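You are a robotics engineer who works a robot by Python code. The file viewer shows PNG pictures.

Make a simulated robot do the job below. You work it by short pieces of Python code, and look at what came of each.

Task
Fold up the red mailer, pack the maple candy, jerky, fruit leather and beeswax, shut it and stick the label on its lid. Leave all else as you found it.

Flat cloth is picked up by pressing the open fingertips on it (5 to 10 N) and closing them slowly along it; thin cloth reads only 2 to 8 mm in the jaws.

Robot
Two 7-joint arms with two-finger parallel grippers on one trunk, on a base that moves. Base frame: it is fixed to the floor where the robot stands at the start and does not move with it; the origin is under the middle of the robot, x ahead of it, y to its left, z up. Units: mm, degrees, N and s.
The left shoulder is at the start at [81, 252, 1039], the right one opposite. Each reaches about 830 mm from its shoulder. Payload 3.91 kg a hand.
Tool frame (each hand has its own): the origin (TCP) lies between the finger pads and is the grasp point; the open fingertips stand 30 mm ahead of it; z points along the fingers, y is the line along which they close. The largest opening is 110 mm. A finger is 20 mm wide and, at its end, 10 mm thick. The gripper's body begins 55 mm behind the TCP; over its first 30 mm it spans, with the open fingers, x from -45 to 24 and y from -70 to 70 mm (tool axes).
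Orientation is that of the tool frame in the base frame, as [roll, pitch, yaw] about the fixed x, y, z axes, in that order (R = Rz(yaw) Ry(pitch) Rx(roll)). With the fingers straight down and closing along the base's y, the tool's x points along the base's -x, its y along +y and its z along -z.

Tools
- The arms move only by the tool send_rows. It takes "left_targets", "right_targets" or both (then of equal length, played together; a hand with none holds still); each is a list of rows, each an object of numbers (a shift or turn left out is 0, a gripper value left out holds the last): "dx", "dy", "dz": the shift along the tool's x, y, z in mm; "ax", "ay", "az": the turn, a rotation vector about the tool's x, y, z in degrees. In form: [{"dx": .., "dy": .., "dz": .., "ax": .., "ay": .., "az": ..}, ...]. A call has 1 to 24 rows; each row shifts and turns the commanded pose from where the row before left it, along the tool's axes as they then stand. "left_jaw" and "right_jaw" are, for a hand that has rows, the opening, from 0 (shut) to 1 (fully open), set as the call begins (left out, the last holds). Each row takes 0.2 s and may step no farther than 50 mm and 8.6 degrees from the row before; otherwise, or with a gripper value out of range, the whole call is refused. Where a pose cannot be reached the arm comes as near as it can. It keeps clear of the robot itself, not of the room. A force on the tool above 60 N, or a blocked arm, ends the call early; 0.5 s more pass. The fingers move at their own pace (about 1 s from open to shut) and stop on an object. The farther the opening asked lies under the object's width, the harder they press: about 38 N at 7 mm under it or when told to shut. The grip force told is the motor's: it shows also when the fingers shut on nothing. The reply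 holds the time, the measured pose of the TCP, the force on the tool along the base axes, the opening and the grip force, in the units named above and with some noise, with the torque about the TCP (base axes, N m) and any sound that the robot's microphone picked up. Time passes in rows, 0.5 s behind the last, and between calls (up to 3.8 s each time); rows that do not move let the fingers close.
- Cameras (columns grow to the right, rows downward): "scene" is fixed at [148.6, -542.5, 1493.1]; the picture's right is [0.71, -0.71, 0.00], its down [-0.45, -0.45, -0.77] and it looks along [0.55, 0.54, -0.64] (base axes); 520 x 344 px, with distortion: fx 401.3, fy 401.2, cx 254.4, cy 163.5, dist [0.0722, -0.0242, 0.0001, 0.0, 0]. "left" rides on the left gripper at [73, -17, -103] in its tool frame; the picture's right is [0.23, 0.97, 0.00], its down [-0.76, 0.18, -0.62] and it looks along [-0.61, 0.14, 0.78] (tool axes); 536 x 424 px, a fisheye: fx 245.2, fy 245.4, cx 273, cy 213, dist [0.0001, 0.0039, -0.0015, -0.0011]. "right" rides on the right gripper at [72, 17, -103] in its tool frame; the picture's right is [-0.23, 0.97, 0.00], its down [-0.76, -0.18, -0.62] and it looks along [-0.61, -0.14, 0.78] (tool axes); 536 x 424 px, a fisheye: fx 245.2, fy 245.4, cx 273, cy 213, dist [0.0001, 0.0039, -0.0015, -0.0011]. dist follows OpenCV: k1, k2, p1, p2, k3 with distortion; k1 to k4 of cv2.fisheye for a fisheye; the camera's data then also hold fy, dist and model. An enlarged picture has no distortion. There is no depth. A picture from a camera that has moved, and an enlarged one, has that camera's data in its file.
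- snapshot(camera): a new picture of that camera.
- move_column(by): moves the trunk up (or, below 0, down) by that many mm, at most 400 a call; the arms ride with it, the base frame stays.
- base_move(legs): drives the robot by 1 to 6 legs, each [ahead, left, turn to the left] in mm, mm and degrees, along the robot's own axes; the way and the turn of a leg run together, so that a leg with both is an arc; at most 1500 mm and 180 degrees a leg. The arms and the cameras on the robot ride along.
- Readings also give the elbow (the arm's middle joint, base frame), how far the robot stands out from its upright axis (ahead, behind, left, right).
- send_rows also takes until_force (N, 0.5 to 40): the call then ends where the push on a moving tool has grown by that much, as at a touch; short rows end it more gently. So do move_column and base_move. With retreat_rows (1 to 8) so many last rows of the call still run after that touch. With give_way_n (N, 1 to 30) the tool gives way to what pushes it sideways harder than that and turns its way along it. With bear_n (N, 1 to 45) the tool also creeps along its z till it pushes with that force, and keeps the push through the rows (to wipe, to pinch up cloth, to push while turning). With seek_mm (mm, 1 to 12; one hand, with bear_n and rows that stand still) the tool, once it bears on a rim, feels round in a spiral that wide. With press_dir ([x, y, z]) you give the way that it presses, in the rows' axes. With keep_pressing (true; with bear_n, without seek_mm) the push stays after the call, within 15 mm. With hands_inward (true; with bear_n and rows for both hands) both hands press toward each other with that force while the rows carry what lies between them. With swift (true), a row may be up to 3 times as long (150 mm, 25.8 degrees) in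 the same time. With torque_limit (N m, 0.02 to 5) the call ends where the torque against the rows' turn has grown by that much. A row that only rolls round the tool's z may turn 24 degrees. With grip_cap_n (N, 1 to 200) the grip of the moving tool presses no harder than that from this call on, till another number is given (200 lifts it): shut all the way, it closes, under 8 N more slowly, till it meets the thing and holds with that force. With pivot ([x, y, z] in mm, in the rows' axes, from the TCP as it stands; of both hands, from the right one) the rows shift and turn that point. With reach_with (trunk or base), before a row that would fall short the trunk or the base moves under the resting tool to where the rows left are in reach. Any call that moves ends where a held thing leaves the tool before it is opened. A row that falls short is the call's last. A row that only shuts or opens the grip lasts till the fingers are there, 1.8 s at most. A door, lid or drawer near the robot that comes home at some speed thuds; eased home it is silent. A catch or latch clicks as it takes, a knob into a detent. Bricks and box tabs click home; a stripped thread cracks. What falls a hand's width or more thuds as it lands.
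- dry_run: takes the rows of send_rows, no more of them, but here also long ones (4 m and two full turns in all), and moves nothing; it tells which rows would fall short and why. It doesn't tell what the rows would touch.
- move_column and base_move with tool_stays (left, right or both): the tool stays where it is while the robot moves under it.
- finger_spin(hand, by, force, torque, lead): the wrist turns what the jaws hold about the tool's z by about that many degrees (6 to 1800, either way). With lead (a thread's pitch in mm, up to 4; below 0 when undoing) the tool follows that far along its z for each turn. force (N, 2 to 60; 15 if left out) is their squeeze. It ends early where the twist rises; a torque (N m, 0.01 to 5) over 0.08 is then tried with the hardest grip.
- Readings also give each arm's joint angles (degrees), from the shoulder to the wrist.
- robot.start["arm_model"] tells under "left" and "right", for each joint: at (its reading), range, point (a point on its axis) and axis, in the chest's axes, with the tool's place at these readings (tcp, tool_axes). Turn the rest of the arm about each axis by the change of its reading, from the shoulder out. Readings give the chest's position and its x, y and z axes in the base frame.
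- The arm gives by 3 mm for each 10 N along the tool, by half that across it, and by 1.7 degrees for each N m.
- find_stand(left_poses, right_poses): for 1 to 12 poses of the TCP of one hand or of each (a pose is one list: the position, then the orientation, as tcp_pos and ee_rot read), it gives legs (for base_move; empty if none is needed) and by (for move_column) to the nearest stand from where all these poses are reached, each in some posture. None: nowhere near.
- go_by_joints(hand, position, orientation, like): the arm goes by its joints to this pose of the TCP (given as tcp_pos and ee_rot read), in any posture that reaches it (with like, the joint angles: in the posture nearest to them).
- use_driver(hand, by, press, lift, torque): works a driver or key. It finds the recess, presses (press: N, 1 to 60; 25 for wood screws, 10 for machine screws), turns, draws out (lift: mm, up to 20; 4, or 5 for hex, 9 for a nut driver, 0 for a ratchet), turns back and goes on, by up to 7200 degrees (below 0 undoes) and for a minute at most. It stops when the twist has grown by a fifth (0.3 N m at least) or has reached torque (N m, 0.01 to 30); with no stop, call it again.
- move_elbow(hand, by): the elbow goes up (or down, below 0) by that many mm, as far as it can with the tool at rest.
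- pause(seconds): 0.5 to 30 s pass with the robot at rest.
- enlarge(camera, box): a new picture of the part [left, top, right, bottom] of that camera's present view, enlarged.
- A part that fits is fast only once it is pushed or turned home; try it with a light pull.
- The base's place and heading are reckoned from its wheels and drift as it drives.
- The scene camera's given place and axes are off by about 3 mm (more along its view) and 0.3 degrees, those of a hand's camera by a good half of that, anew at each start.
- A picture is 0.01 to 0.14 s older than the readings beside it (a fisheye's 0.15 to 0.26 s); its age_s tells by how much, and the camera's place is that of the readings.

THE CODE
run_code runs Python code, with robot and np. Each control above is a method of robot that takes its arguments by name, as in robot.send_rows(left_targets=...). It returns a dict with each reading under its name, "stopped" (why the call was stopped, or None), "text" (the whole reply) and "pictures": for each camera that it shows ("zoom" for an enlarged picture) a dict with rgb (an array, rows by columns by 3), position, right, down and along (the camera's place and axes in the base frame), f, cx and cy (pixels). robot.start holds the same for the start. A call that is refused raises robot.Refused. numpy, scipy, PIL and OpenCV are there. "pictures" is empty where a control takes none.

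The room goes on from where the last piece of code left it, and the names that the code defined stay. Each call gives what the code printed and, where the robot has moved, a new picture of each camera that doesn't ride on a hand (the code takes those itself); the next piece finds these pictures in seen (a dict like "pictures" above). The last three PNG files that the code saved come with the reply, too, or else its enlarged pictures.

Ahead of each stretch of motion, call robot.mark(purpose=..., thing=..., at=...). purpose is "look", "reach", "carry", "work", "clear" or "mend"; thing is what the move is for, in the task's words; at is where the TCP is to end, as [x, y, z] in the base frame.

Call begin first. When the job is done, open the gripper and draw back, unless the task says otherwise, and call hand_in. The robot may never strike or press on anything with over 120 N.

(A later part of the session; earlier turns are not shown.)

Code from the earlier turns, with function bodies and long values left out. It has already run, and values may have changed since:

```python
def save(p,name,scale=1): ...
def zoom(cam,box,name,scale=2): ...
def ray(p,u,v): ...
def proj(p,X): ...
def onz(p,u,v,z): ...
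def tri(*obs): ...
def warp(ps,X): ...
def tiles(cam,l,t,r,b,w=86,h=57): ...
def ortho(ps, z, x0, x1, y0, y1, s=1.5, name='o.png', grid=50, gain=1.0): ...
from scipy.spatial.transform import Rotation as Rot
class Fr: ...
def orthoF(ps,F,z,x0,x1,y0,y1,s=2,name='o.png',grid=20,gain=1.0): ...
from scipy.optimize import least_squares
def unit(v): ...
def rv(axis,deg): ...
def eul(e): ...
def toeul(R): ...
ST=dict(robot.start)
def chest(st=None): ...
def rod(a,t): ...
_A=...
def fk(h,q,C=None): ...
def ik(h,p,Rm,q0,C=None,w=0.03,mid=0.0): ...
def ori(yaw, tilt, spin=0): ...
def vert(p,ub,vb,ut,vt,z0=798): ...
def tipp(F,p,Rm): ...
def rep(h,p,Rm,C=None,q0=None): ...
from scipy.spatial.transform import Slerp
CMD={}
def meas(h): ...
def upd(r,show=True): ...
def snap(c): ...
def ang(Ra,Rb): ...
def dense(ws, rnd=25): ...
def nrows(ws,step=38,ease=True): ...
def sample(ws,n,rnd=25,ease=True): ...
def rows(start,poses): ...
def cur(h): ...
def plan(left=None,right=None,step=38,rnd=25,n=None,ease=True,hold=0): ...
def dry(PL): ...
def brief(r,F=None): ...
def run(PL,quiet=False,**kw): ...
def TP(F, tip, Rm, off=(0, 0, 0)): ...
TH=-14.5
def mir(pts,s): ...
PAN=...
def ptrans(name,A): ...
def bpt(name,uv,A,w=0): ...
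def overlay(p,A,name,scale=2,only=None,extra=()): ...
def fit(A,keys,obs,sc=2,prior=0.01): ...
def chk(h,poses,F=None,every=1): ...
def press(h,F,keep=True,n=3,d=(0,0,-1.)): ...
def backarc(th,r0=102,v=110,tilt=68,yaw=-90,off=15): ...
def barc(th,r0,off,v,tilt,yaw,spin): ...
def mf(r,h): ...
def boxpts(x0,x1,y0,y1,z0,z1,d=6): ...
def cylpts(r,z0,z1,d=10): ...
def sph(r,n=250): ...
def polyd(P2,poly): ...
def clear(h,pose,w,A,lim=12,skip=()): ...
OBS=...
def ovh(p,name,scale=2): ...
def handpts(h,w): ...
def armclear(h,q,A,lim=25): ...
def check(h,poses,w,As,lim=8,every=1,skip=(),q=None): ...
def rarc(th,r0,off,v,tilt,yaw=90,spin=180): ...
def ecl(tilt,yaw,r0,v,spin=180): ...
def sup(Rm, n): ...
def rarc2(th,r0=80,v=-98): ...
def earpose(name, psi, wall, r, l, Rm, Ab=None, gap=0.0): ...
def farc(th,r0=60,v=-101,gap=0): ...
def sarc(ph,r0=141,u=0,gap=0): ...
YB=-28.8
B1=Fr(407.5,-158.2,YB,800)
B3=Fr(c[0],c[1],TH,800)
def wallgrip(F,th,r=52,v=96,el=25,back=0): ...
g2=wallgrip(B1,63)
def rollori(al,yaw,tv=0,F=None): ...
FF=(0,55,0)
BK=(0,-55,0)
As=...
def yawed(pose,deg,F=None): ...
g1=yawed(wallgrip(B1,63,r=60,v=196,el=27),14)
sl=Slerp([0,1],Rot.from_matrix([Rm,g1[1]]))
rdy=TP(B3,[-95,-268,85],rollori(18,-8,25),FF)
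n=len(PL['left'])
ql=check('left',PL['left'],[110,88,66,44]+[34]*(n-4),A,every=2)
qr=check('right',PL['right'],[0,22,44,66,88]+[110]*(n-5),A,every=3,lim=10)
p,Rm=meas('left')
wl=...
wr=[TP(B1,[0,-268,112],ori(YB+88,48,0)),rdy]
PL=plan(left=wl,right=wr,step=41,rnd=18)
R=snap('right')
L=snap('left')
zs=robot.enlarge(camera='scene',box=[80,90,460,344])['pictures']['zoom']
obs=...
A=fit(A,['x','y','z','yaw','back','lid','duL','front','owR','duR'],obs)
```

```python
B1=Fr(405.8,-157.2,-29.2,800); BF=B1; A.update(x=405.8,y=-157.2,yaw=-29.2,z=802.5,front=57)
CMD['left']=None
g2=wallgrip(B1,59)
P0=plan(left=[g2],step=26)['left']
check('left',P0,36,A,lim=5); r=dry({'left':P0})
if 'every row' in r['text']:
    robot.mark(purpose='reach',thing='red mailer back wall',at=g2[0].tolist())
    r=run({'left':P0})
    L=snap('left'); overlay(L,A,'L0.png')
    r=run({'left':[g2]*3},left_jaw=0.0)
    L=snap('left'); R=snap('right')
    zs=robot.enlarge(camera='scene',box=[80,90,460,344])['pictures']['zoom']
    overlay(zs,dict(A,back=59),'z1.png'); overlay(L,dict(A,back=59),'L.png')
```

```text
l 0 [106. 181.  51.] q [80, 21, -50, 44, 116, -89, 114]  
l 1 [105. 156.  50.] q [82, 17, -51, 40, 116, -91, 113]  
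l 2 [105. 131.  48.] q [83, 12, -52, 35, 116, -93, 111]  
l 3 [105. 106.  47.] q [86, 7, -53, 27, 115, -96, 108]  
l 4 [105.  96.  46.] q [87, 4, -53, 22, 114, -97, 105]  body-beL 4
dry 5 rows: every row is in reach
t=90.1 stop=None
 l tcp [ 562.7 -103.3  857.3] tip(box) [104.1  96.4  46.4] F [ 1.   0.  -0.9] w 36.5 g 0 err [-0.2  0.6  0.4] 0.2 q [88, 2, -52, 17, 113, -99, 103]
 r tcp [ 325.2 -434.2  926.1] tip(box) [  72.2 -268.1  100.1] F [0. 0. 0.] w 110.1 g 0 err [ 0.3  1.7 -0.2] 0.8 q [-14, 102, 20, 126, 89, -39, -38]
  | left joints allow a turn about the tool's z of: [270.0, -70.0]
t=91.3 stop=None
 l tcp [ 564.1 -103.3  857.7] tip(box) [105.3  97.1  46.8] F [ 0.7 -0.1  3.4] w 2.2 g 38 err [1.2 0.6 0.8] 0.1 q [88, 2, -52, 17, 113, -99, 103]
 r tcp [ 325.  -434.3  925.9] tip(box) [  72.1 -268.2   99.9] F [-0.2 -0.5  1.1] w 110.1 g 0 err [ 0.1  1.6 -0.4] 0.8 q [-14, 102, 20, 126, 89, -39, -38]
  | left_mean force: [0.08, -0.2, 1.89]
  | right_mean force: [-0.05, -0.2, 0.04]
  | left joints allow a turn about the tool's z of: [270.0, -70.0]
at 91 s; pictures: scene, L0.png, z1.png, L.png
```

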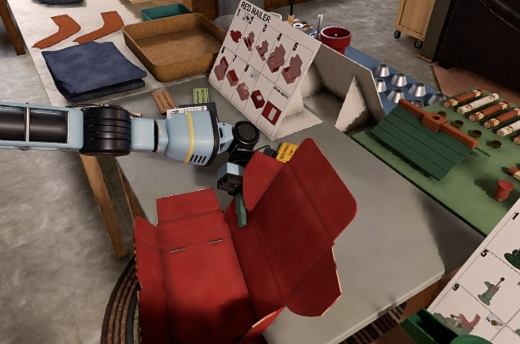

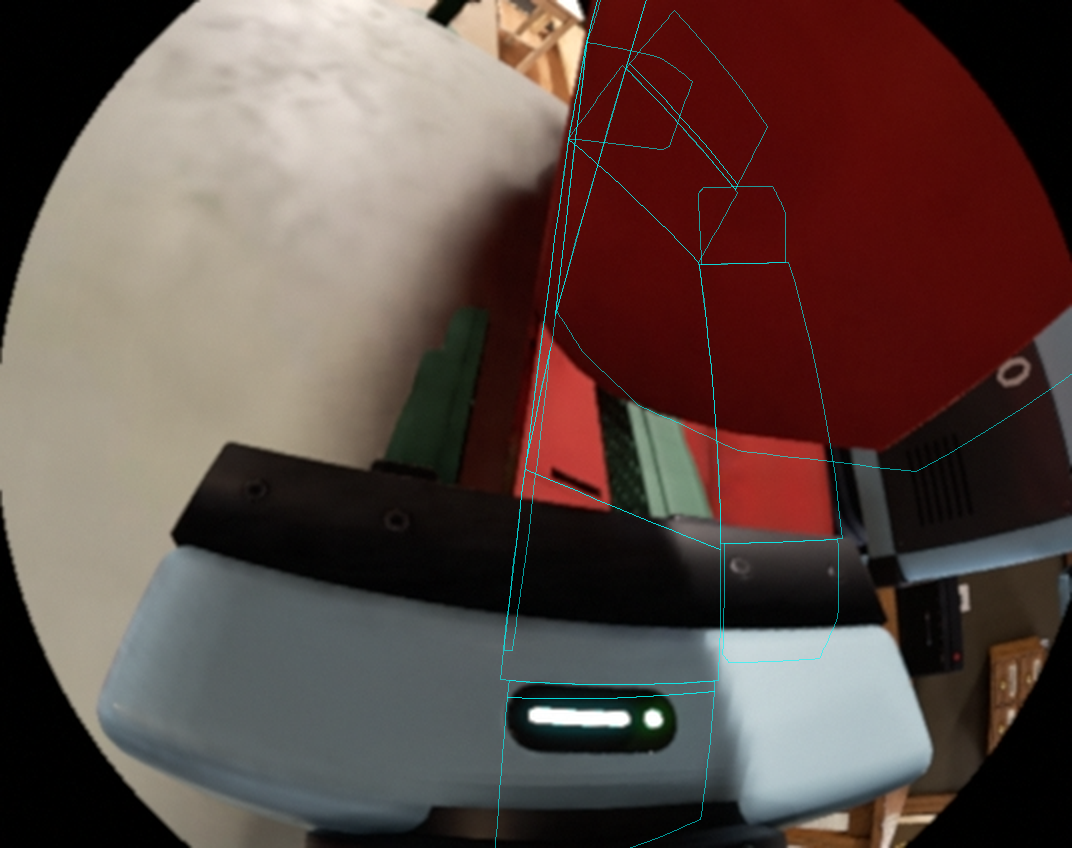

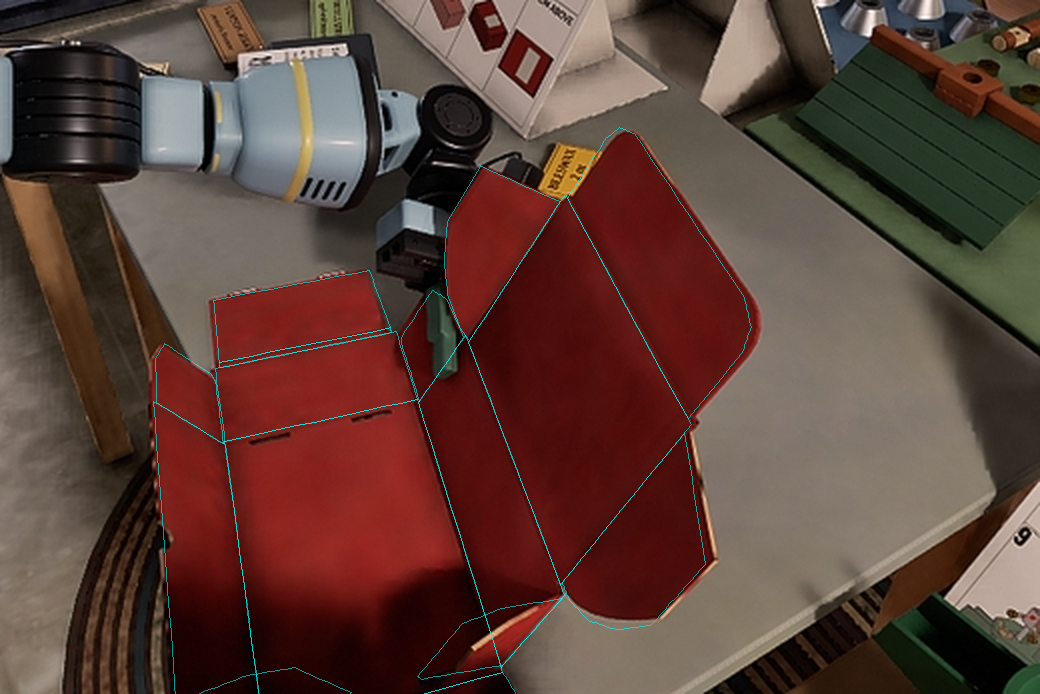

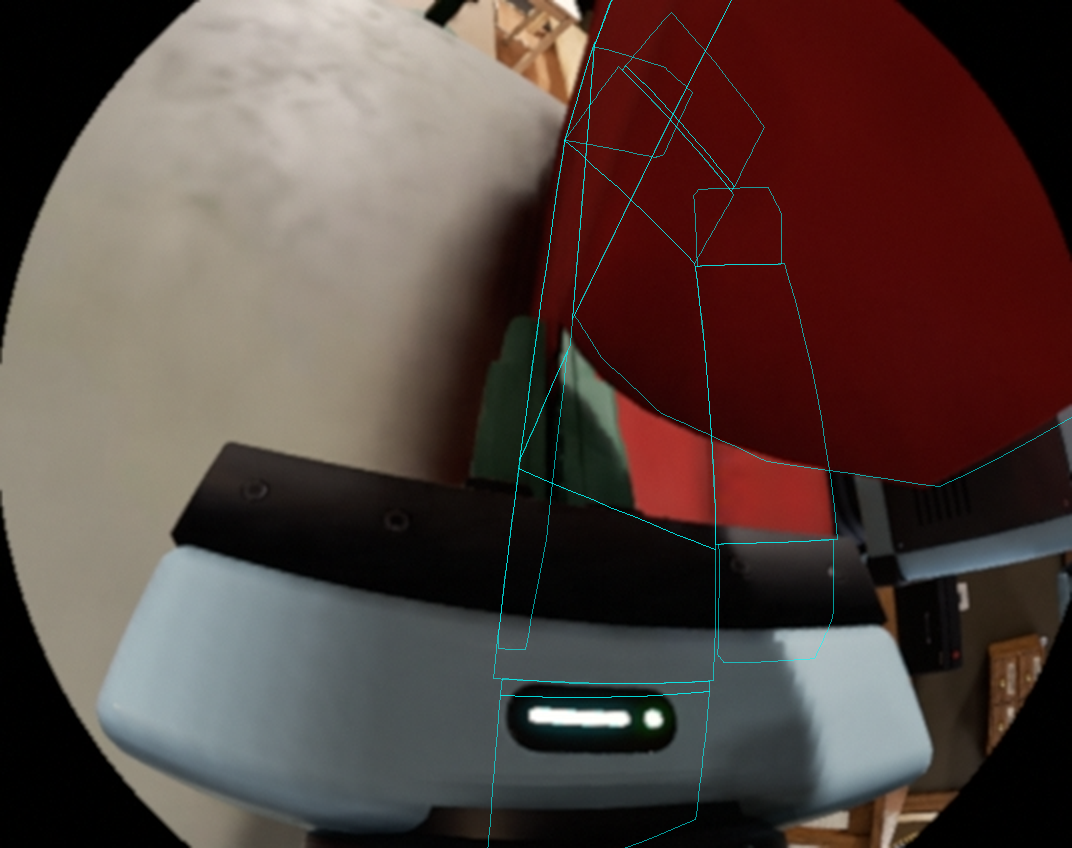

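```python
def xf(pose,Fa,Fb,dz=0): return (Fb.w(Fa.l(pose[0]))+[0,0,dz],Fb.R@Fa.R.T@pose[1])
def lerpF(Fa,Fb,t): return Fr(*(Fa.o[:2]+(Fb.o-Fa.o)[:2]*t),Fa.a+(Fb.a-Fa.a)*t,800)
g3=xf(g2,B1,B3,0.5)
ts=np.cumsum([.6,1,1,1,1,1,.4]); ts/=ts[-1]
P0=[xf(g2,B1,lerpF(B1,B3,t),0.8 if t<1 else 0.5) for t in ts]
BF=B3
robot.mark(purpose='carry',thing='red mailer',at=g3[0].tolist())
r=run({'left':P0+[P0[-1]]*2})
A.update(x=B3.o[0],y=B3.o[1],yaw=TH,back=59,beR=66,feR=66); YB=TH
L=snap('left'); R=snap('right')
zs=robot.enlarge(camera='scene',box=[80,90,460,344])['pictures']['zoom']
overlay(zs,A,'z1.png'); overlay(R,A,'R.png')
```

```text
t=93.2 stop=None
 l tcp [589.5 -76.2 857.5] tip(box) [104.4  94.3  46.7] F [ 0.6 -1.1  2.6] w 2.2 g 38 err [-0.6 -1.6  0.1] 0.3 q [79, 16, -47, 43, 114, -84, 119]
 r tcp [ 325.  -434.5  926. ] tip(box) [ -44.8 -280.9  100.1] F [-0.7 -0.3  0.1] w 110.1 g 0 err [ 0.1  1.4 -0.3] 0.6 q [-14, 102, 20, 126, 89, -39, -38]
  | left_mean force: [-1.01, -1.07, 2.7]
  | right_mean force: [-0.41, -0.1, 0.2]
  | left joints allow a turn about the tool's z of: [290.0, -60.0]
at 93 s; pictures: scene, z1.png, R.png
```

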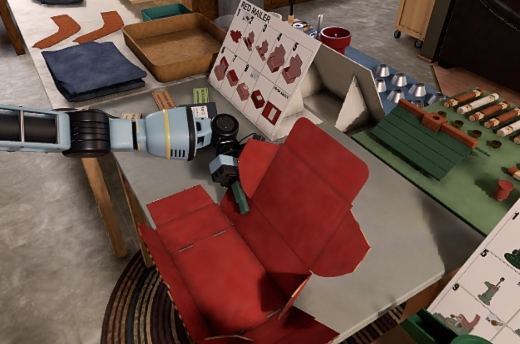

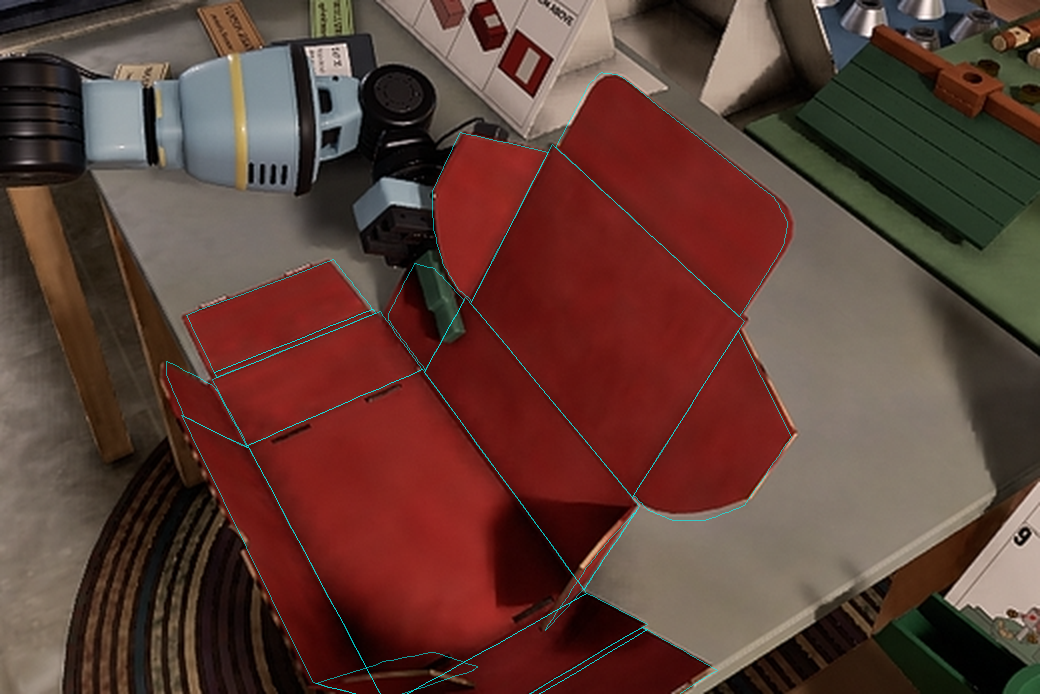

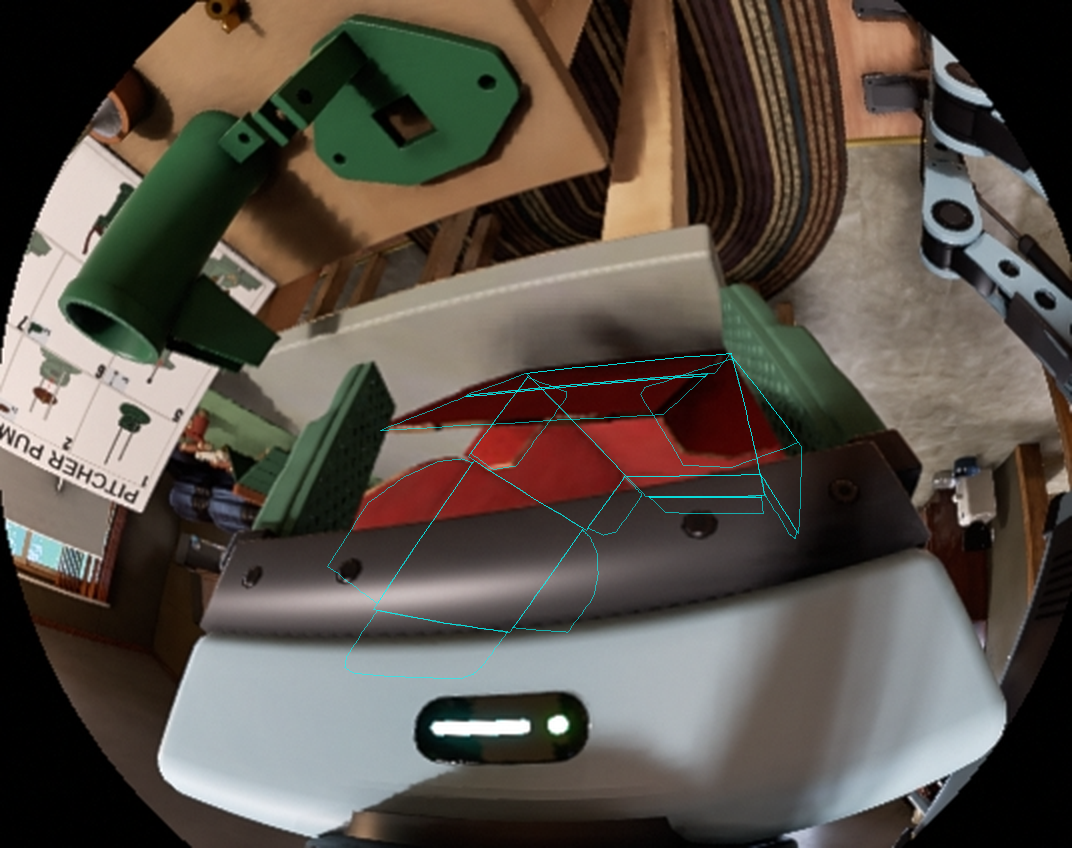

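```python
def fpts(pose,parts,w=110,h='right'):
    D=handpts(h,w); return BF.l(np.vstack([D[k] for k in parts])@pose[1].T+pose[0])
def push_to(pose,parts,pt,n,dirv,gap=0,w=110,h='right',mask=None):
    # shift along dirv until the parts just touch the plane (pt,n) from its n side
    X=fpts(pose,parts,w,h)
    if mask is not None: X=X[mask(X)]
    s=((X-pt)@n).min()-gap; return (pose[0]-BF.R@np.array(dirv,float)*s/(np.dot(dirv,n)),pose[1])
def sidekey(ph,ub,zb,al,yaw,tv):
    t=np.radians(ph); n=np.array([0,-np.sin(t),-np.cos(t)]); er=np.array([0,-np.cos(t),np.sin(t)]); o=np.array([0,-119,1.5])
    ps=TP(B3,[ub,-119-zb/np.tan(t)-12,zb],rollori(al,yaw,tv),BK)
    for i in range(3): ps=push_to(ps,['tip-','fin-'],o+1.5*n,n,[0,1,0],mask=lambda X:((X-o)@er)<162)
    return ps
K0=TP(B3,[0,-272,76],rollori(18,0,25),BK)
KS=[(42,0,78,18,0,25),(55,0,86,18,2,25),(68,-6,100,22,6,22),(80,-20,112,28,8,16),(87,-34,118,35,2,10),(90,-44,120,42,-15,6)]
KK=[sidekey(*k) for k in KS]
K5=sidekey(90,-2,137,42,-16,6); K5=push_to(K5,['tip+'],np.array([-78.5,0,0]),np.array([-1.,0,0]),[1,0,0],0.3)
for k in KK+[K5]: print('BK',B3.l(k[0]+k[1]@np.array([0,-55,30])).round(0),'FF',B3.l(k[0]+k[1]@np.array([0,55,30])).round(0))
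As=[dict(A,feR=60)]+[dict(A,owR=k[0],feR=max(60,k[0]),beR=max(66,k[0])) for k in KS]+[dict(A,owR=90,feR=90,beR=90,front=90,back=90)]
qr=check('right',[K0]+KK+[K5],110,As,lim=8)
dry({'right':[K0]+KK+[K5]})
```

```text
BK [   0. -240.   78.] FF [-105. -226.   47.]
BK [  -0. -203.   86.] FF [-105. -192.   55.]
BK [  -6. -173.  100.] FF [-109. -168.   62.]
BK [ -20. -151.  112.] FF [-118. -150.   62.]
BK [ -34. -137.  118.] FF [-124. -129.   56.]
BK [ -44. -137.  120.] FF [-121. -109.   47.]
BK [  -5. -135.  137.] FF [ -82. -105.   64.]
r 0 [ -52. -265.   61.] q [-23, 107, 20, 124, 90, -29, -46]  
r 1 [ -52. -233.   63.] q [-27, 113, 23, 127, 82, -26, -33]  tip--iwR 4; fin--iwR 2
r 2 [ -53. -198.   71.] q [-30, 118, 27, 129, 77, -26, -24]  tip--iwR 4; fin--iwR 0
r 3 [ -58. -171.   81.] q [-33, 120, 33, 134, 63, -31, -10]  tip--iwR 0; fin--iwR 0
r 4 [ -69. -150.   87.] q [-38, 123, 38, 141, 44, -42, 7]  tip--iwR 0; fin--iwR 1
r 5 [ -79. -133.   87.] q [-46, 134, 44, 144, 33, -61, 27] ERR 12 tip--iwR 0; fin--iwR 1
r 6 [ -82. -123.   83.] q [-62, 147, 58, 144, 32, -96, 46] ERR 8 tip+-front 8; tip--iwR 4; fin--iwR 1
r 7 [ -43. -120.  100.] q [-55, 146, 57, 140, 37, -89, 44]  tip+-front 0; tip+-feR 7; tip--iwR 1; fin--iwR 0
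dry 8 rows: right hand would fall short: row 6, 7 (row 6: joint 4 at its end (1 is at the shoulder); short by 14.0 mm and 6.0 degrees; another posture of the arm reaches the last pose; with reach_with the robot looks for a place from which the rows are in reach)
at 93 s; pictures: scene
```

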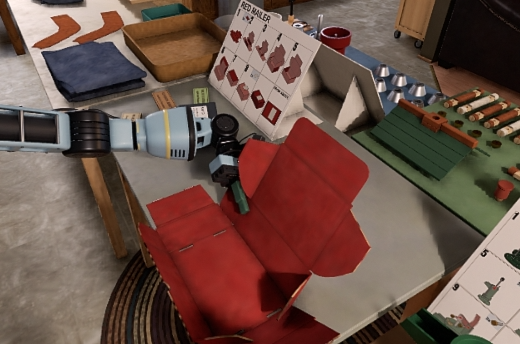

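```python
r=robot.enlarge(camera='scene',box=[80,90,460,344])
from PIL import Image
Image.fromarray(r['pictures']['zoom']['rgb']).save('s.png')
r=robot.snapshot(camera='left'); Image.fromarray(r['pictures']['left']['rgb']).resize((1072,848)).save('l.png')
r=robot.snapshot(camera='right'); Image.fromarray(r['pictures']['right']['rgb']).resize((1072,848)).save('r.png')
print(r['text'])
```

```text
taken
at 93 s; pictures: s.png, l.png, r.png
```

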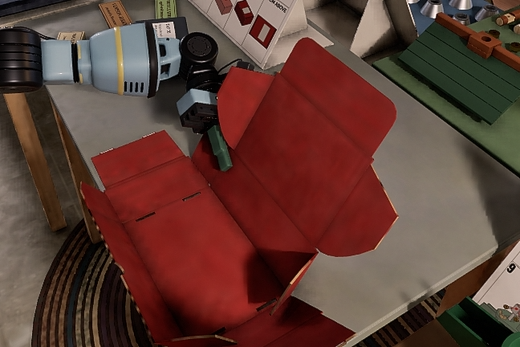

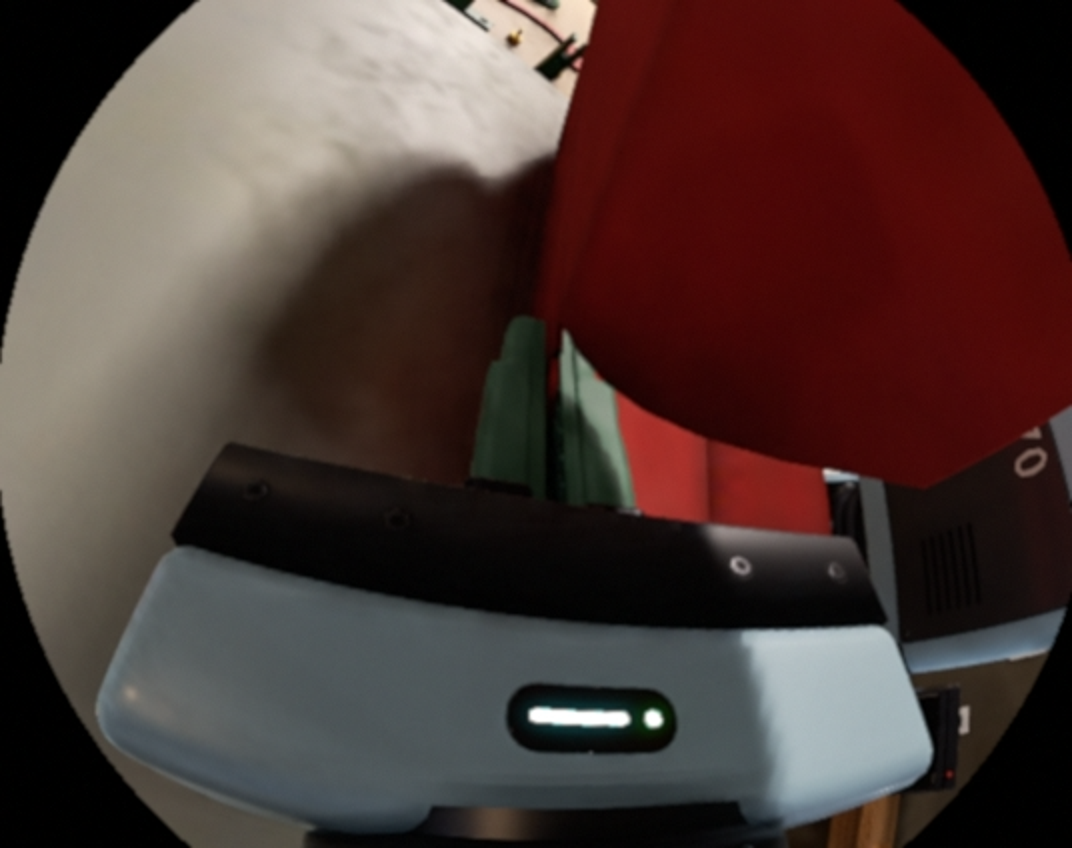

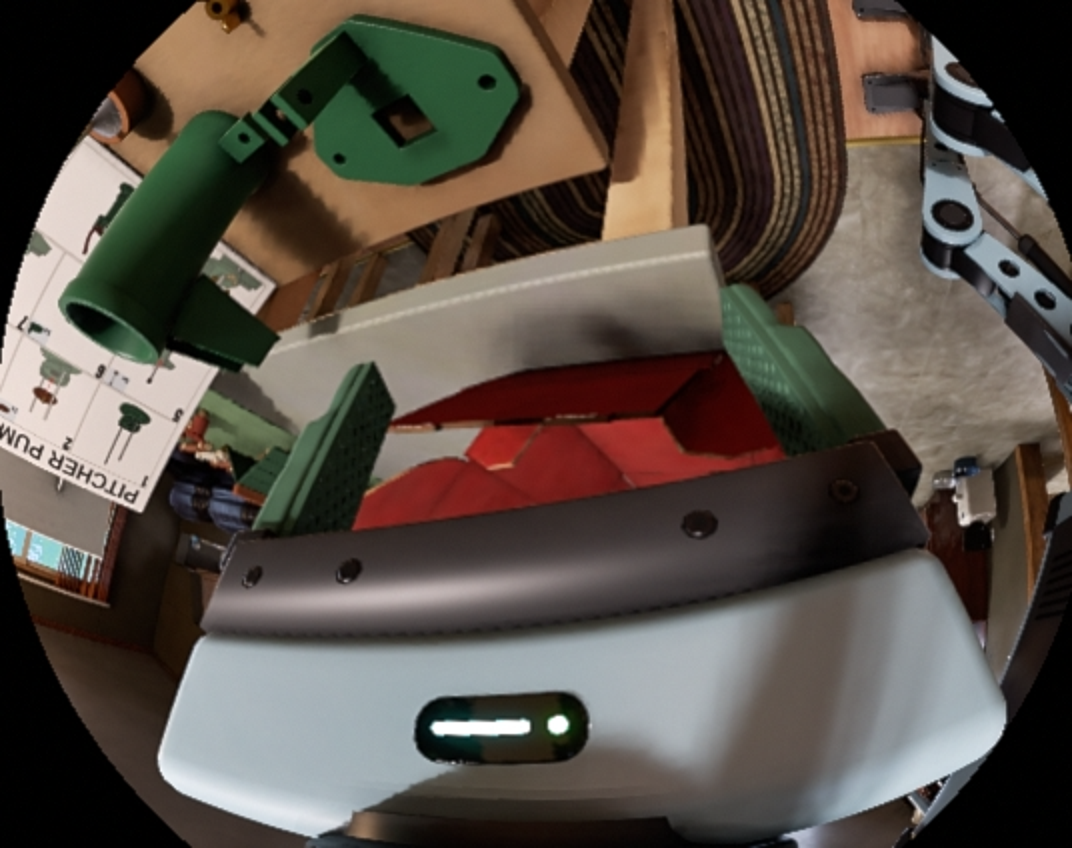

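```python
for k,v in PAN.items(): print(k,v)
print('KS',KS); print('FF',FF,'BK',BK); print('OBS',OBS)
for k in KK: print(BF.l(k[0]+k[1]@FF).round(0),BF.l(k[0]+k[1]@BK).round(0))
print(_A['right'][5]); print(_A['left'][5])
print({k:v for k,v in ST.items() if k not in('text',)})
```

```text
(-73, -197.5), (-73, -203.5), (73, -203.5), (73, -197.5)])
iwR ('spR', ((0, -203.5), (-1, 0)), [(-73, -203.5), (-70.5, -280), (70.5, -280), (73, -203.5)])
KS [(42, 0, 78, 18, 0, 25), (55, 0, 86, 18, 2, 25), (68, -6, 100, 22, 6, 22), (80, -20, 112, 28, 8, 16), (87, -34, 118, 35, 2, 10), (90, -44, 120, 42, -15, 6)]
FF (0, 55, 0) BK (0, -55, 0)
OBS {'DISP': ([(143, 407), (182, 519), (77, 553), (53, 548), (10, 562), (-14, 485), (40, 441)], 72), 'WAX': ([(235, 260), (265, 225), (335, 290), (305, 325)], 22), 'PUMP': ([(175, -250), (225, -250), (270, -330), (250, -400), (150, -400), (135, -340)], 115), 'CAP': ([(10, -325), (60, -325), (60, -385), (10, -385)], 12)}
[-114. -238.   73.] [  -9. -252.  104.]
[-114. -205.   81.] [  -9. -215.  112.]
[-119. -180.   88.] [ -16. -184.  126.]
[-131. -159.   88.] [ -33. -160.  137.]
[-141. -134.   80.] [ -51. -141.  142.]
[-141. -106.   69.] [ -64. -134.  142.]
[[ -66.  170.]
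 [ -23.  147.]
 [-147.  147.]
 [   2.  144.]
 [-164.  164.]
 [-115.  115.]
 [-172.  172.]]
[[ -66.  170.]
 [ -23.  147.]
 [-147.  147.]
 [   2.  144.]
 [-164.  164.]
 [-115.  115.]
 [-172.  172.]]
{'stopped': None, 'time': 93.2, 'left_tcp_pos': [589.5, -76.2, 857.5], 'left_ee_rot': [124.7, -50.8, -56.4], 'left_contact_force': [0.3, -1.2, 2.6], 'left_ft_torque': [0.0, 0.1, 0.0], 'left_grip_width': 2.2, 'left_grasp_force': 38.0, 'left_joint angles': [78.7, 15.5, -47.3, 42.7, 114.3, -84.3, 118.7], 'left_elbow': [405.8, 222.0, 985.3], 'right_tcp_pos': [325.0, -434.5, 926.0], 'right_ee_rot': [-162.6, 25.0, -112.4], 'right_contact_force': [-0.7, -0.1, 0.1], 'right_ft_torque': [-0.01, 0.01, 0.02], 'right_grip_width': 110.1, 'right_grasp_force': 0.0, 'right_joint angles': [-14.0, 101.7, 20.1, 125.9, 89.3, -39.3, -38.1], 'right_elbow': [-21.7, -587.0, 1202.9], 'trunk travel left (down, up)': [-420.0, 94.0], 'robot x, y, heading': [1.3, -1.1, -15.0], 'stands out': [689.0, 282.0, 396.0, 651.0], 'chest position': [39.1, -9.4, 1166.1], 'chest axes': [[0.8783, -0.2352, -0.4163], [0.2588, 0.9659, 0.0002], [0.4021, -0.1079, 0.9092]], 'pictures': {'scene': {'position': array([ 148.6, -542.5, 1493.1]), 'right': array([ 0.7055, -0.7087,  0.    ]), 'down': array([-0.4501, -0.4481, -0.7724]), 'along': array([ 0.5474,  0.5449, -0.6352]), 'f': 401.3, 'cx': 254.4, 'cy': 163.5, 'fy': 401.2, 'dist': array([ 0.0722, -0.0242,  0.0001,  0.    ,  0.    ]), 'model': 'radial', 'age_s': 0.016, 'rgb': array([[[ 58,  61,  63],
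        [ 58,  60,  63],
        [ 58,  59,  62],
        ...,
        [ 16,   7,   8],
        [ 17,   8,   8],
        [ 16,   6,   6]],

       [[ 59,  60,  62],
        [ 59,  60,  63],
        [ 57,  58,  61],
        ...,
        [ 15,   6,   6],
        [ 16,   7,   7],
        [ 16,   6,   7]],

       [[ 60,  60,  63],
        [ 58,  58,  62],
        [ 57,  58,  62],
        ...,
        [ 16,   7,   7],
        [ 16,   7,   7],
        [ 16,   6,   7]],

       ...,

       [[142, 160, 166],
        [142, 160, 166],
        [141, 159, 165],
        ...,
        [213, 195, 186],
        [212, 194, 185],
        [214, 196, 185]],

       [[143, 160, 166],
        [143, 159, 165],
        [144, 162, 168],
        ...,
        [214, 195, 186],
        [213, 195, 186],
        [214, 195, 187]],

       [[143, 158, 166],
        [142, 158, 165],
        [142, 159, 165],
        ...,
        [212, 193, 185],
        [212, 194, 186],
        [213, 194, 186]]], shape=(344, 520, 3), dtype=uint8)}, 'right': {'position': array([ 251.7, -268.2, 1049.4]), 'right': array([0.2282, 0.9736, 0.0015]), 'down': array([ 0.762 , -0.1795,  0.6222]), 'along': array([ 0.606 , -0.1408, -0.7829]), 'f': 245.2, 'cx': 273.0, 'cy': 213.0, 'fy': 245.4, 'dist': array([ 0.0001,  0.0039, -0.0015, -0.0011]), 'model': 'fisheye', 'age_s': 0.183, 'rgb': array([[[0, 0, 0],
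        [0, 0, 0],
        [0, 0, 0],
        ...,
        [0, 0, 0],
        [2, 1, 2],
        [1, 1, 1]],

       [[0, 0, 0],
        [0, 1, 0],
        [0, 0, 0],
        ...,
        [1, 1, 0],
        [2, 1, 1],
        [0, 0, 0]],

       [[0, 0, 0],
        [1, 1, 1],
        [0, 0, 0],
        ...,
        [2, 1, 1],
        [1, 0, 0],
        [1, 0, 1]],

       ...,

       [[1, 0, 0],
        [0, 0, 0],
        [1, 0, 0],
        ...,
        [1, 0, 0],
        [0, 0, 0],
        [0, 0, 0]],

       [[0, 0, 0],
        [0, 0, 0],
        [0, 0, 0],
        ...,
        [1, 0, 1],
        [1, 0, 0],
        [1, 0, 1]],

       [[0, 0, 0],
        [1, 0, 0],
        [1, 0, 0],
        ...,
        [0, 0, 0],
        [0, 0, 0],
        [1, 0, 0]]], shape=(424, 536, 3), dtype=uint8)}, 'left': {'position': array([ 421.1,   59.2, 1048.4]), 'right': array([-2.288e-01,  9.735e-01,  2.000e-04]), 'down': array([0.7618, 0.1789, 0.6225]), 'along': array([ 0.606 ,  0.1427, -0.7825]), 'f': 245.2, 'cx': 273.0, 'cy': 213.0, 'fy': 245.4, 'dist': array([ 0.0001,  0.0039, -0.0015, -0.0011]), 'model': 'fisheye', 'age_s': 0.24, 'rgb': array([[[0, 2, 0],
        [0, 1, 0],
        [0, 1, 0],
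        ...,
        [0, 0, 1],
        [2, 1, 2],
        [1, 0, 2]],

       [[0, 0, 0],
        [0, 0, 0],
        [0, 1, 1],
        ...,
        [0, 0, 1],
        [0, 0, 0],
        [0, 0, 1]],

       [[0, 0, 0],
        [0, 0, 0],
        [0, 0, 1],
        ...,
        [0, 0, 1],
        [0, 0, 0],
        [0, 0, 0]],

       ...,

       [[0, 0, 1],
        [0, 0, 0],
        [0, 0, 0],
        ...,
        [1, 0, 0],
        [0, 0, 0],
        [2, 1, 1]],

       [[0, 1, 1],
        [0, 0, 0],
        [0, 0, 0],
        ...,
        [0, 0, 0],
        [0, 0, 0],
        [1, 1, 1]],

       [[0, 1, 2],
        [0, 0, 0],
        [0, 1, 1],
        ...,
        [1, 0, 1],
        [1, 0, 0],
        [2, 2, 0]]], shape=(424, 536, 3), dtype=uint8)}}, 'arm_model': {'left': {'at': [115.56, 20.15, -62.87, 99.84, 86.21, -115.17, 77.08], 'range': [[-66.0, 170.0], [-23.0, 147.0], [-147.0, 147.0], [2.0, 144.0], [-164.0, 164.0], [-115.0, 115.0], [-172.0, 172.0]], 'point': [[20.0, 182.0, 0.0], [20.0, 252.0, 0.0], [104.6, 286.4, 40.4], [304.3, 341.6, 151.1], [323.2, 260.8, 211.7], [309.4, 76.5, 309.2], [339.9, 76.5, 263.4]], 'axis': [[0.0, -1.0, 0.0], [-0.4314, 0.0, 0.9021], [-0.8469, -0.3445, -0.405], [0.5257, -0.4281, -0.7351], [0.066, 0.882, -0.4665], [-0.8115, -0.2246, -0.5395], [-0.5536, -0.0003, 0.8328]], 'slides': [False, False, False, False, False, False, False], 'tcp': [414.6, 76.6, 150.9], 'tool_axes': [[-0.8328, -0.0011, -0.5536], [-0.0011, 1.0, -0.0004], [0.5536, 0.0003, -0.8328]]}, 'right': {'at': [100.89, 65.16, -39.79, 142.16, 108.21, -115.16, 76.92], 'range': [[-66.0, 170.0], [-23.0, 147.0], [-147.0, 147.0], [2.0, 144.0], [-164.0, 164.0], [-115.0, 115.0], [-172.0, 172.0]], 'point': [[20.0, -182.0, 0.0], [20.0, -252.0, 0.0], [61.2, -342.6, 7.9], [170.0, -546.0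, 52.3], [181.3, -469.6, 120.2], [167.7, -285.5, 217.9], [198.2, -285.5, 172.1]], 'axis': [[0.0, -1.0, 0.0], [0.1889, 0.0, -0.982], [0.4125, -0.9075, 0.0793], [-0.8057, -0.3227, 0.4967], [-0.0649, 0.8816, 0.4676], [0.811, -0.2264, 0.5394], [0.5538, 0.0, -0.8326]], 'slides': [False, False, False, False, False, False, False], 'tcp': [273.0, -285.5, 59.7], 'tool_axes': [[-0.8326, 0.0001, -0.5538], [0.0001, 1.0, 0.0001], [0.5538, 0.0, -0.8326]]}}, "left joints allow a turn about the tool's z of": [290.0, -60.0], "right joints allow a turn about the tool's z of": [210.0, -130.0], 'stopped in row 7 (right hand)': "the force on the tool changed by as much as was asked; the commanded pose now lies on the row's line, as far along as the tool got", 'left_mean force': [-1.01, -1.07, 2.7], 'right_mean force': [-0.41, -0.1, 0.2], 'left hand out of reach, approached as far as the arm can': 'row 5 (row 5: the arm is stretched; short by 4.0 mm and 0.0 degrees)', 'right_still pressing with': 30, 'left_still pressing with': 32, 'stopped in row 2 (right hand)': "the force on the tool changed by as much as was asked; the commanded pose now lies on the row's line, as far along as the tool got"}
at 93 s; pictures: none, as the robot has not moved
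```

```python
for k,v in PAN.items(): print(k,v[0],v[1],[tuple(np.round(x,0)) for x in np.array(v[2],float).tolist()].__repr__().replace('np.float64','').replace('((','(').replace('), (',',') [:300])
```

```text
base None None [(-77.0,-119.0),-77.0,119.0),77.0,119.0),77.0,-119.0))]
front base ((-77, 0), (0, 1)) [(-77.0,-116.0),-77.0,116.0),-155.0,116.0),-155.0,-116.0))]
back base ((77, 0), (0, -1)) [(77.0,-116.0),77.0,116.0),155.0,116.0),155.0,-116.0))]
lid back ((155, 0), (0, -1)) [(155.0,-108.0),155.0,108.0),304.0,108.0),304.0,-108.0))]
tuck lid ((304, 0), (0, -1)) [(304.0,103.0),358.0,103.0),371.0,97.0),378.0,80.0),378.0,-80.0),371.0,-97.0),358.0,-103.0),304.0,-103.0))]
feL front ((0, 115.5), (1, 0)) [(-79.0,116.0),-79.0,182.0),-83.0,187.0),-137.0,187.0),-149.0,163.0),-152.0,116.0))]
beL back ((0, 115.5), (1, 0)) [(79.0,116.0),79.0,182.0),83.0,187.0),137.0,187.0),149.0,163.0),152.0,116.0))]
duL lid ((0, 107.5), (1, 0)) [(157.0,108.0),159.0,122.0),170.0,143.0),191.0,163.0),218.0,178.0),273.0,178.0),297.0,108.0))]
owL base ((0, 119), (1, 0)) [(-77.0,119.0),-77.0,198.0),77.0,198.0),77.0,119.0))]
spL owL ((0, 197.5), (1, 0)) [(-73.0,198.0),-73.0,204.0),73.0,204.0),73.0,198.0))]
iwL spL ((0, 203.5), (1, 0)) [(-73.0,204.0),-70.0,280.0),70.0,280.0),73.0,204.0))]
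feR front ((0, -115.5), (-1, 0)) [(-79.0,-116.0),-79.0,-182.0),-83.0,-187.0),-137.0,-187.0),-149.0,-163.0),-152.0,-116.0))]
beR back ((0, -115.5), (-1, 0)) [(79.0,-116.0),79.0,-182.0),83.0,-187.0),137.0,-187.0),149.0,-163.0),152.0,-116.0))]
duR lid ((0, -107.5), (-1, 0)) [(157.0,-108.0),159.0,-122.0),170.0,-143.0),191.0,-163.0),218.0,-178.0),273.0,-178.0),297.0,-108.0))]
owR base ((0, -119), (-1, 0)) [(-77.0,-119.0),-77.0,-198.0),77.0,-198.0),77.0,-119.0))]
spR owR ((0, -197.5), (-1, 0)) [(-73.0,-198.0),-73.0,-204.0),73.0,-204.0),73.0,-198.0))]
iwR spR ((0, -203.5), (-1, 0)) [(-73.0,-204.0),-70.0,-280.0),70.0,-280.0),73.0,-204.0))]
at 93 s; pictures: none, as the robot has not moved
```

```python
def earmin(name,wall,ph,rest):
    s=-1 if name[-1]=='R' else 1; t=np.radians(ph); n=np.array([0,-s*np.sin(t),np.cos(t)]); o=np.array([0,s*119,2.5])
    P=np.array(PAN[name][2],float); P=np.vstack([np.linspace(a,b,8) for a,b in zip(P,np.roll(P,-1,0))])
    for psi in np.arange(rest,120,1.):
        Ab=dict(A); Ab[PAN[name][0]]=wall; Ab[name]=psi
        X=BF.l(np.array([bpt(name,uv,Ab,-2.5) for uv in P])); X=X[(np.abs(X[:,0])<=77)&(X[:,2]>8)]
        if len(X)==0 or ((X-o)@n).min()>=-1: return psi
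    return 120
def stateR(ph,fw=57,bw=59,be=0):
    Ab=dict(A); Ab.update(owR=ph,front=fw,back=bw,spR=be/2,iwR=be/2); Ab['feR']=earmin('feR',fw,ph,62); Ab['beR']=earmin('beR',bw,ph,66); return Ab
KS=[(42,0,78,18,0,25),(55,0,86,18,2,25),(68,-8,96,22,4,22),(80,-22,104,26,4,16),(87,-31,108,28,-2,11),(90,-35,109,29,-17,10)]
KK=[sidekey(*k) for k in KS]
As=[stateR(k[0]) for k in KS]
for k,a in zip(KK,As): print('FF',BF.l(k[0]+k[1]@(np.array(FF)+[0,0,30])).round(0),'BK',BF.l(k[0]+k[1]@(np.array(BK)+[0,0,30])).round(0),a['feR'],a['beR'])
print(BF.l(cur('right')[0]+cur('right')[1]@(np.array(FF)+[0,0,30])).round(0),BF.l(cur('right')[0]+cur('right')[1]@(np.array(BK)+[0,0,30])).round(0))
q=check('right',KK,110,As,lim=12)
print('K0',BF.l(K0[0]+K0[1]@(np.array(FF)+[0,0,30])).round(0),BF.l(K0[0]+K0[1]@(np.array(BK)+[0,0,30])).round(0))
check('right',[cur('right'),K0],110,stateR(40),lim=20)
```

```text
FF [-105. -226.   47.] BK [   0. -240.   78.] 62.0 66.0
FF [-105. -192.   55.] BK [  -0. -203.   86.] 67.0 68.0
FF [-111. -163.   58.] BK [  -8. -171.   96.] 76.0 76.0
FF [-122. -142.   58.] BK [ -22. -149.  104.] 83.0 83.0
FF [-128. -123.   57.] BK [ -31. -136.  108.] 87.0 87.0
FF [-124.  -95.   56.] BK [ -35. -132.  109.] 89.0 89.0
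[ -95. -268.   85.] [   7. -297.  116.]
r 0 [ -52. -233.   63.] q [-27, 113, 23, 127, 82, -27, -33]  tip--iwR 4; fin--iwR 2
r 1 [ -53. -198.   71.] q [-30, 118, 27, 129, 77, -26, -24]  tip--iwR 4; fin--iwR 0
r 2 [ -59. -167.   77.] q [-36, 120, 35, 134, 58, -33, -4]  tip--iwR 0; fin--iwR 0
r 3 [ -72. -146.   81.] q [-40, 125, 40, 141, 44, -45, 13]  tip--iwR 0; fin--iwR 1
r 4 [ -79. -129.   83.] q [-44, 134, 46, 144, 40, -60, 27]  tip+-front 9; tip+-feR 12; tip--iwR 0; fin--iwR 0
r 5 [ -80. -113.   83.] q [-51, 143, 54, 143, 45, -75, 46]  tip+-front 4; tip--iwR 1; fin--iwR 0
K0 [-105. -258.   45.] [   0. -272.   76.]
r 0 [ -44. -282.  100.] q [-12, 101, 19, 126, 88, -39, -38]  
r 1 [ -52. -265.   61.] q [-23, 107, 20, 124, 90, -29, -46]
at 93 s; pictures: none, as the robot has not moved
```

```python
def chest_at(ahead=0,left=0,turn=0,up=0):
    c,CR=chest(); x,y,hd=ST['robot x, y, heading']; o=np.array([x,y,0.]); Rh=rv([0,0,1],hd); Rt=rv([0,0,1],turn) if turn else np.eye(3)
    return o+Rh@np.array([ahead,left,up])+Rt@(c-o),Rt@CR
def seq(h,poses,C=None,q=None,show=True):
    q=np.array(ST[h+'_joint angles'] if q is None else q,float); out=[]
    for p,Rm in poses:
        q,e,ea=ik(h,p,Rm,q,C=C,mid=2.0); pts=fk(h,q,C)[2]; out.append(q)
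        if show: print('  ',h[0],q.round(0).astype(int).tolist(),'e%.0f'%e,'d%.0f'%np.linalg.norm(pts[5]-pts[1]),'elb',BF.l(pts[3]).round(0))
    return out
K6=TP(B3,[-80,-97,62],rollori(39,-19,12),FF)
for st in [(-65,0,0),(-35,0,-8),(-50,0,-10)]:
    print(st); C=chest_at(*st)
    seq('left',[g3,wallgrip(B3,90)],C); seq('right',[cur('right'),KK[1],KK[3],KK[5],K6],C)
```

```text
(-65, 0, 0)
   l [91, 4, -43, 11, 109, -88, 106] e18 d643 elb [-169.  299.  243.]
   l [75, 17, -41, 53, 104, -73, 99] e0 d600 elb [-219.  378.  169.]
   r [-26, 114, 29, 113, 101, -32, -45] e0 d402 elb [-359. -503.  430.]
   r [-37, 125, 34, 116, 96, -25, -39] e0 d392 elb [-299. -468.  434.]
   r [-43, 129, 46, 128, 55, -40, 1] e0 d335 elb [-274. -452.  423.]
   r [-50, 143, 55, 131, 49, -67, 35] e0 d321 elb [-214. -387.  415.]
   r [-52, 144, 56, 129, 39, -73, 41] e0 d332 elb [-207. -379.  406.]
(-35, 0, -8)
   l [77, 23, -43, 44, 115, -84, 118] e0 d616 elb [-143.  363.  183.]
   l [62, 34, -37, 77, 106, -66, 107] e0 d540 elb [-201.  428.  146.]
   r [-34, 123, 37, 113, 103, -30, -45] e0 d405 elb [-354. -502.  439.]
   r [-43, 133, 42, 115, 95, -26, -39] e0 d396 elb [-299. -471.  430.]
   r [-49, 136, 53, 127, 56, -42, 0] e0 d340 elb [-276. -456.  415.]
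   r [-63, 147, 70, 130, 48, -76, 27] e0 d327 elb [-225. -408.  360.]
   r [-66, 147, 72, 128, 37, -80, 30] e4 d336 elb [-225. -408.  345.]
(-50, 0, -10)
   l [78, 24, -42, 40, 115, -86, 117] e0 d622 elb [-144.  353.  190.]
   l [62, 35, -35, 75, 107, -66, 106] e0 d546 elb [-203.  423.  149.]
   r [-39, 127, 42, 108, 107, -31, -48] e0 d427 elb [-361. -494.  435.]
   r [-46, 136, 47, 110, 100, -28, -44] e0 d419 elb [-312. -465.  421.]
   r [-51, 140, 56, 122, 61, -41, -5] e0 d363 elb [-292. -451.  410.]
   r [-66, 147, 74, 126, 48, -74, 21] e6 d346 elb [-256. -417.  346.]
   r [-66, 147, 73, 124, 38, -74, 26] e12 d352 elb [-256. -417.  346.]
at 93 s; pictures: none, as the robot has not moved
```

```python
def family(h,pose,C=None,seeds=40,seed=0):
    rg=_A[h][5]; rs=np.random.RandomState(seed); out=[]
    for i in range(seeds):
        q0=rs.uniform(rg[:,0]*.8,rg[:,1]*.8); q,e,ea=ik(h,pose[0],pose[1],q0,C=C,w=0.002)
        if e<1 and ea<.5:
            pts=fk(h,q,C)[2]; m=np.minimum(q-rg[:,0],rg[:,1]-q).min(); out.append((BF.l(pts[3]).round(0).tolist(),q.round(0).astype(int).tolist(),round(m)))
    return sorted(out,key=lambda x:x[0][2])
C=chest_at(-35,0,-8)
for nm,k in (('KK1',KK[1]),('KK5',KK[5]),('K6',K6)):
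    print(nm)
    for x in family('right',k,C,24)[::2]: print('  ',x)
```

```text
KK1
   ([-353.0, -273.0, 61.0], [46, 7, -1, 115, 39, -115, -74], 0)
   ([-360.0, -317.0, 71.0], [47, 16, -7, 115, -134, 109, 113], 6)
   ([-365.0, -382.0, 102.0], [50, 29, -18, 115, 57, -98, -58], 17)
   ([-365.0, -433.0, 146.0], [56, 40, -31, 115, 64, -86, -51], 29)
   ([-363.0, -453.0, 170.0], [61, 45, -38, 115, -112, 80, 132], 29)
   ([-361.0, -463.0, 185.0], [64, 48, -43, 115, -111, 77, 133], 29)
   ([-357.0, -479.0, 216.0], [71, 52, -53, 115, 73, -71, -45], 29)
   ([-340.0, -499.0, 296.0], [96, 58, -85, 115, -100, 54, 140], 29)
KK5
   ([-392.0, -161.0, 43.0], [36, -9, -24, 130, -12, -113, -62], 2)
   ([-407.0, -107.0, 51.0], [32, -18, -19, 130, 160, 110, 106], 4)
   ([-412.0, -85.0, 58.0], [31, -22, -17, 130, -24, -109, -78], 1)
   ([-413.0, -81.0, 59.0], [31, -23, -17, 130, -24, -108, -79], 0)
   ([-413.0, -81.0, 59.0], [31, -23, -17, 130, 156, 108, 101], 0)
   ([-352.0, -272.0, 61.0], [47, 10, -36, 130, 8, -114, -37], 1)
   ([-307.0, -358.0, 123.0], [63, 25, -53, 130, 25, -108, -14], 7)
   ([-292.0, -381.0, 154.0], [70, 29, -60, 130, 30, -104, -6], 11)
   ([-269.0, -405.0, 207.0], [82, 34, -73, 130, 37, -97, 4], 14)
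   ([-225.0, -408.0, 360.0], [-63, 147, 70, 130, 48, -76, 27], 0)
K6
   ([-383.0, -193.0, 43.0], [39, -3, -28, 127, -13, -104, -53], 11)
   ([-399.0, -143.0, 44.0], [35, -12, -23, 127, 161, 101, 117], 3)
   ([-409.0, -105.0, 51.0], [32, -18, -20, 127, -23, -98, -70], 5)
   ([-413.0, -90.0, 56.0], [31, -21, -18, 127, 155, 97, 107], 2)
   ([-413.0, -89.0, 56.0], [31, -21, -18, 127, -25, -97, -74], 2)
   ([-415.0, -81.0, 59.0], [30, -23, -17, 127, -26, -96, -75], 0)
   ([-318.0, -333.0, 102.0], [58, 21, -49, 127, 10, -104, -19], 11)
   ([-299.0, -361.0, 133.0], [65, 26, -57, 127, 15, -102, -10], 13)
   ([-294.0, -368.0, 142.0], [67, 27, -60, 127, -163, 102, 172], 0)
at 93 s; pictures: none, as the robot has not moved
```

```python
def iwplane(Ab,side='R'):
    s=-1 if side=='R' else 1; n_='iw'+side
    o=BF.l(bpt(n_,(0,s*203.5),Ab,-2.7)); e=unit(BF.l(bpt(n_,(0,s*260),Ab,-2.7))-o); n=unit(o-BF.l(bpt(n_,(0,s*203.5),Ab,0)))
    return o,e,n
def tipc(pose,off): return BF.l(pose[0]+pose[1]@(np.array(off,float)+[0,0,30]))
def rollkey(be,d,zF,vF,tv,uF=-79.8,x0=(35,0)):
    Ab=stateR(90,90,90,be); Ab['feR']=Ab['beR']=90; o,e,n=iwplane(Ab)
    def mk(x):
        ps=TP(B3,[uF,vF,zF],rollori(x[0],x[1],tv),FF)
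        return push_to(ps,['tip+','fin+'],np.array([uF,0,0]),np.array([-1.,0,0]),[1,0,0],mask=lambda X:X[:,2]<80)
    def f(x):
        ps=mk(x); X=fpts(ps,['tip-','fin-']); X=X[((X-o)@e)<78]; s=(X-o)@n
        return [s.min(),(tipc(ps,BK)-o)@e-d]
    s=least_squares(f,x0,diff_step=1e-3); ps=mk(s.x)
    print('be',be,'al,yaw',s.x.round(1),'res',np.round(s.fun,1),'FF',tipc(ps,FF).round(0),'BK',tipc(ps,BK).round(0))
    return ps,Ab
RK=[];RA=[]
for a in [(0,46,62,-97,14),(15,49,62,-97,12),(30,50,62,-97,10),(45,51,62,-97,10),(60,52,62,-97,8),(75,52,60,-97,6),(90,52,58,-97,4),(102,52,56,-97,0)]:
    ps,Ab=rollkey(*a); RK.append(ps); RA.append(Ab)
q=check('right',KK+RK,110,As+RA,lim=12)
PL=plan(right=[K0]+KK+RK,rnd=8); dry(PL)
```

```text
be 0 al,yaw [ 41.7 -11.9] res [ 0. -0.] FF [-82. -97.  62.] BK [  -5. -131.  133.]
be 15 al,yaw [44.4 -2.7] res [-0. -0.] FF [-80. -97.  62.] BK [  -3. -117.  137.]
be 30 al,yaw [42.5  6. ] res [-0. -0.] FF [-81. -97.  62.] BK [   1. -101.  135.]
be 45 al,yaw [37.8 14.6] res [0. 0.] FF [-82. -97.  62.] BK [  5. -86. 128.]
be 60 al,yaw [30.7 18.7] res [0. 0.] FF [-83. -97.  62.] BK [  9. -74. 118.]
be 75 al,yaw [23.2 20.3] res [ 0. -0.] FF [-83. -97.  60.] BK [ 13. -66. 103.]
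be 90 al,yaw [16.2 20.1] res [-0.  0.] FF [-83. -97.  58.] BK [ 17. -63.  89.]
be 102 al,yaw [11.8 18.7] res [0. 0.] FF [-83. -97.  56.] BK [ 19. -63.  79.]
r 0 [ -52. -233.   63.] q [-27, 113, 23, 127, 82, -27, -33]  tip--iwR 4; fin--iwR 2
r 1 [ -53. -198.   71.] q [-30, 118, 27, 129, 77, -26, -24]  tip--iwR 4; fin--iwR 0
r 2 [ -59. -167.   77.] q [-36, 120, 35, 134, 58, -33, -4]  tip--iwR 0; fin--iwR 0
r 3 [ -72. -146.   81.] q [-40, 125, 40, 141, 44, -45, 13]  tip--iwR 0; fin--iwR 1
r 4 [ -79. -129.   83.] q [-44, 134, 46, 144, 40, -60, 27]  tip+-front 9; tip+-feR 12; tip--iwR 0; fin--iwR 0
r 5 [ -80. -113.   83.] q [-51, 143, 54, 143, 45, -75, 46]  tip+-front 4; tip--iwR 1; fin--iwR 0
r 6 [ -43. -114.   97.] q [-53, 142, 52, 143, 28, -79, 47]  tip+-front 0; tip+-feR 11; tip--iwR 0; fin--iwR 0
r 7 [ -41. -107.  100.] q [-52, 141, 50, 143, 22, -75, 40]  tip+-front 0; tip+-feR 9; tip--iwR 0; fin--iwR 6
r 8 [-40. -99.  99.] q [-50, 138, 48, 142, 23, -66, 31]  tip+-front 0; tip+-feR 9; tip--iwR 0; fin--iwR 11
r 9 [-39. -92.  95.] q [-46, 136, 47, 139, 31, -53, 18]  tip+-front 0; tip+-feR 9; tip--iwR 0
r 10 [-37. -86.  90.] q [-45, 138, 49, 134, 46, -48, 4]  tip+-front 0; tip+-feR 9; fin+-front 10; tip--iwR 0
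r 11 [-35. -82.  82.] q [-46, 141, 53, 129, 61, -49, -9]  tip+-front 0; tip+-feR 9; tip+-owR 12; fin+-front 7; fin+-feR 10; fin+-owR 12; tip--iwR 0
r 12 [-33. -80.  73.] q [-49, 143, 57, 124, 73, -54, -18]  tip+-front 0; tip+-feR 9; tip+-owR 12; fin+-front 5; fin+-feR 9; fin+-owR 11; tip--iwR 0
r 13 [-32. -80.  67.] q [-52, 147, 60, 120, 77, -60, -20]  tip+-front 0; tip+-feR 9; fin+-front 4; fin+-feR 9; fin+-iwR 12; tip--iwR 0
dry 19 rows: every row is in reach
at 93 s; pictures: scene
```

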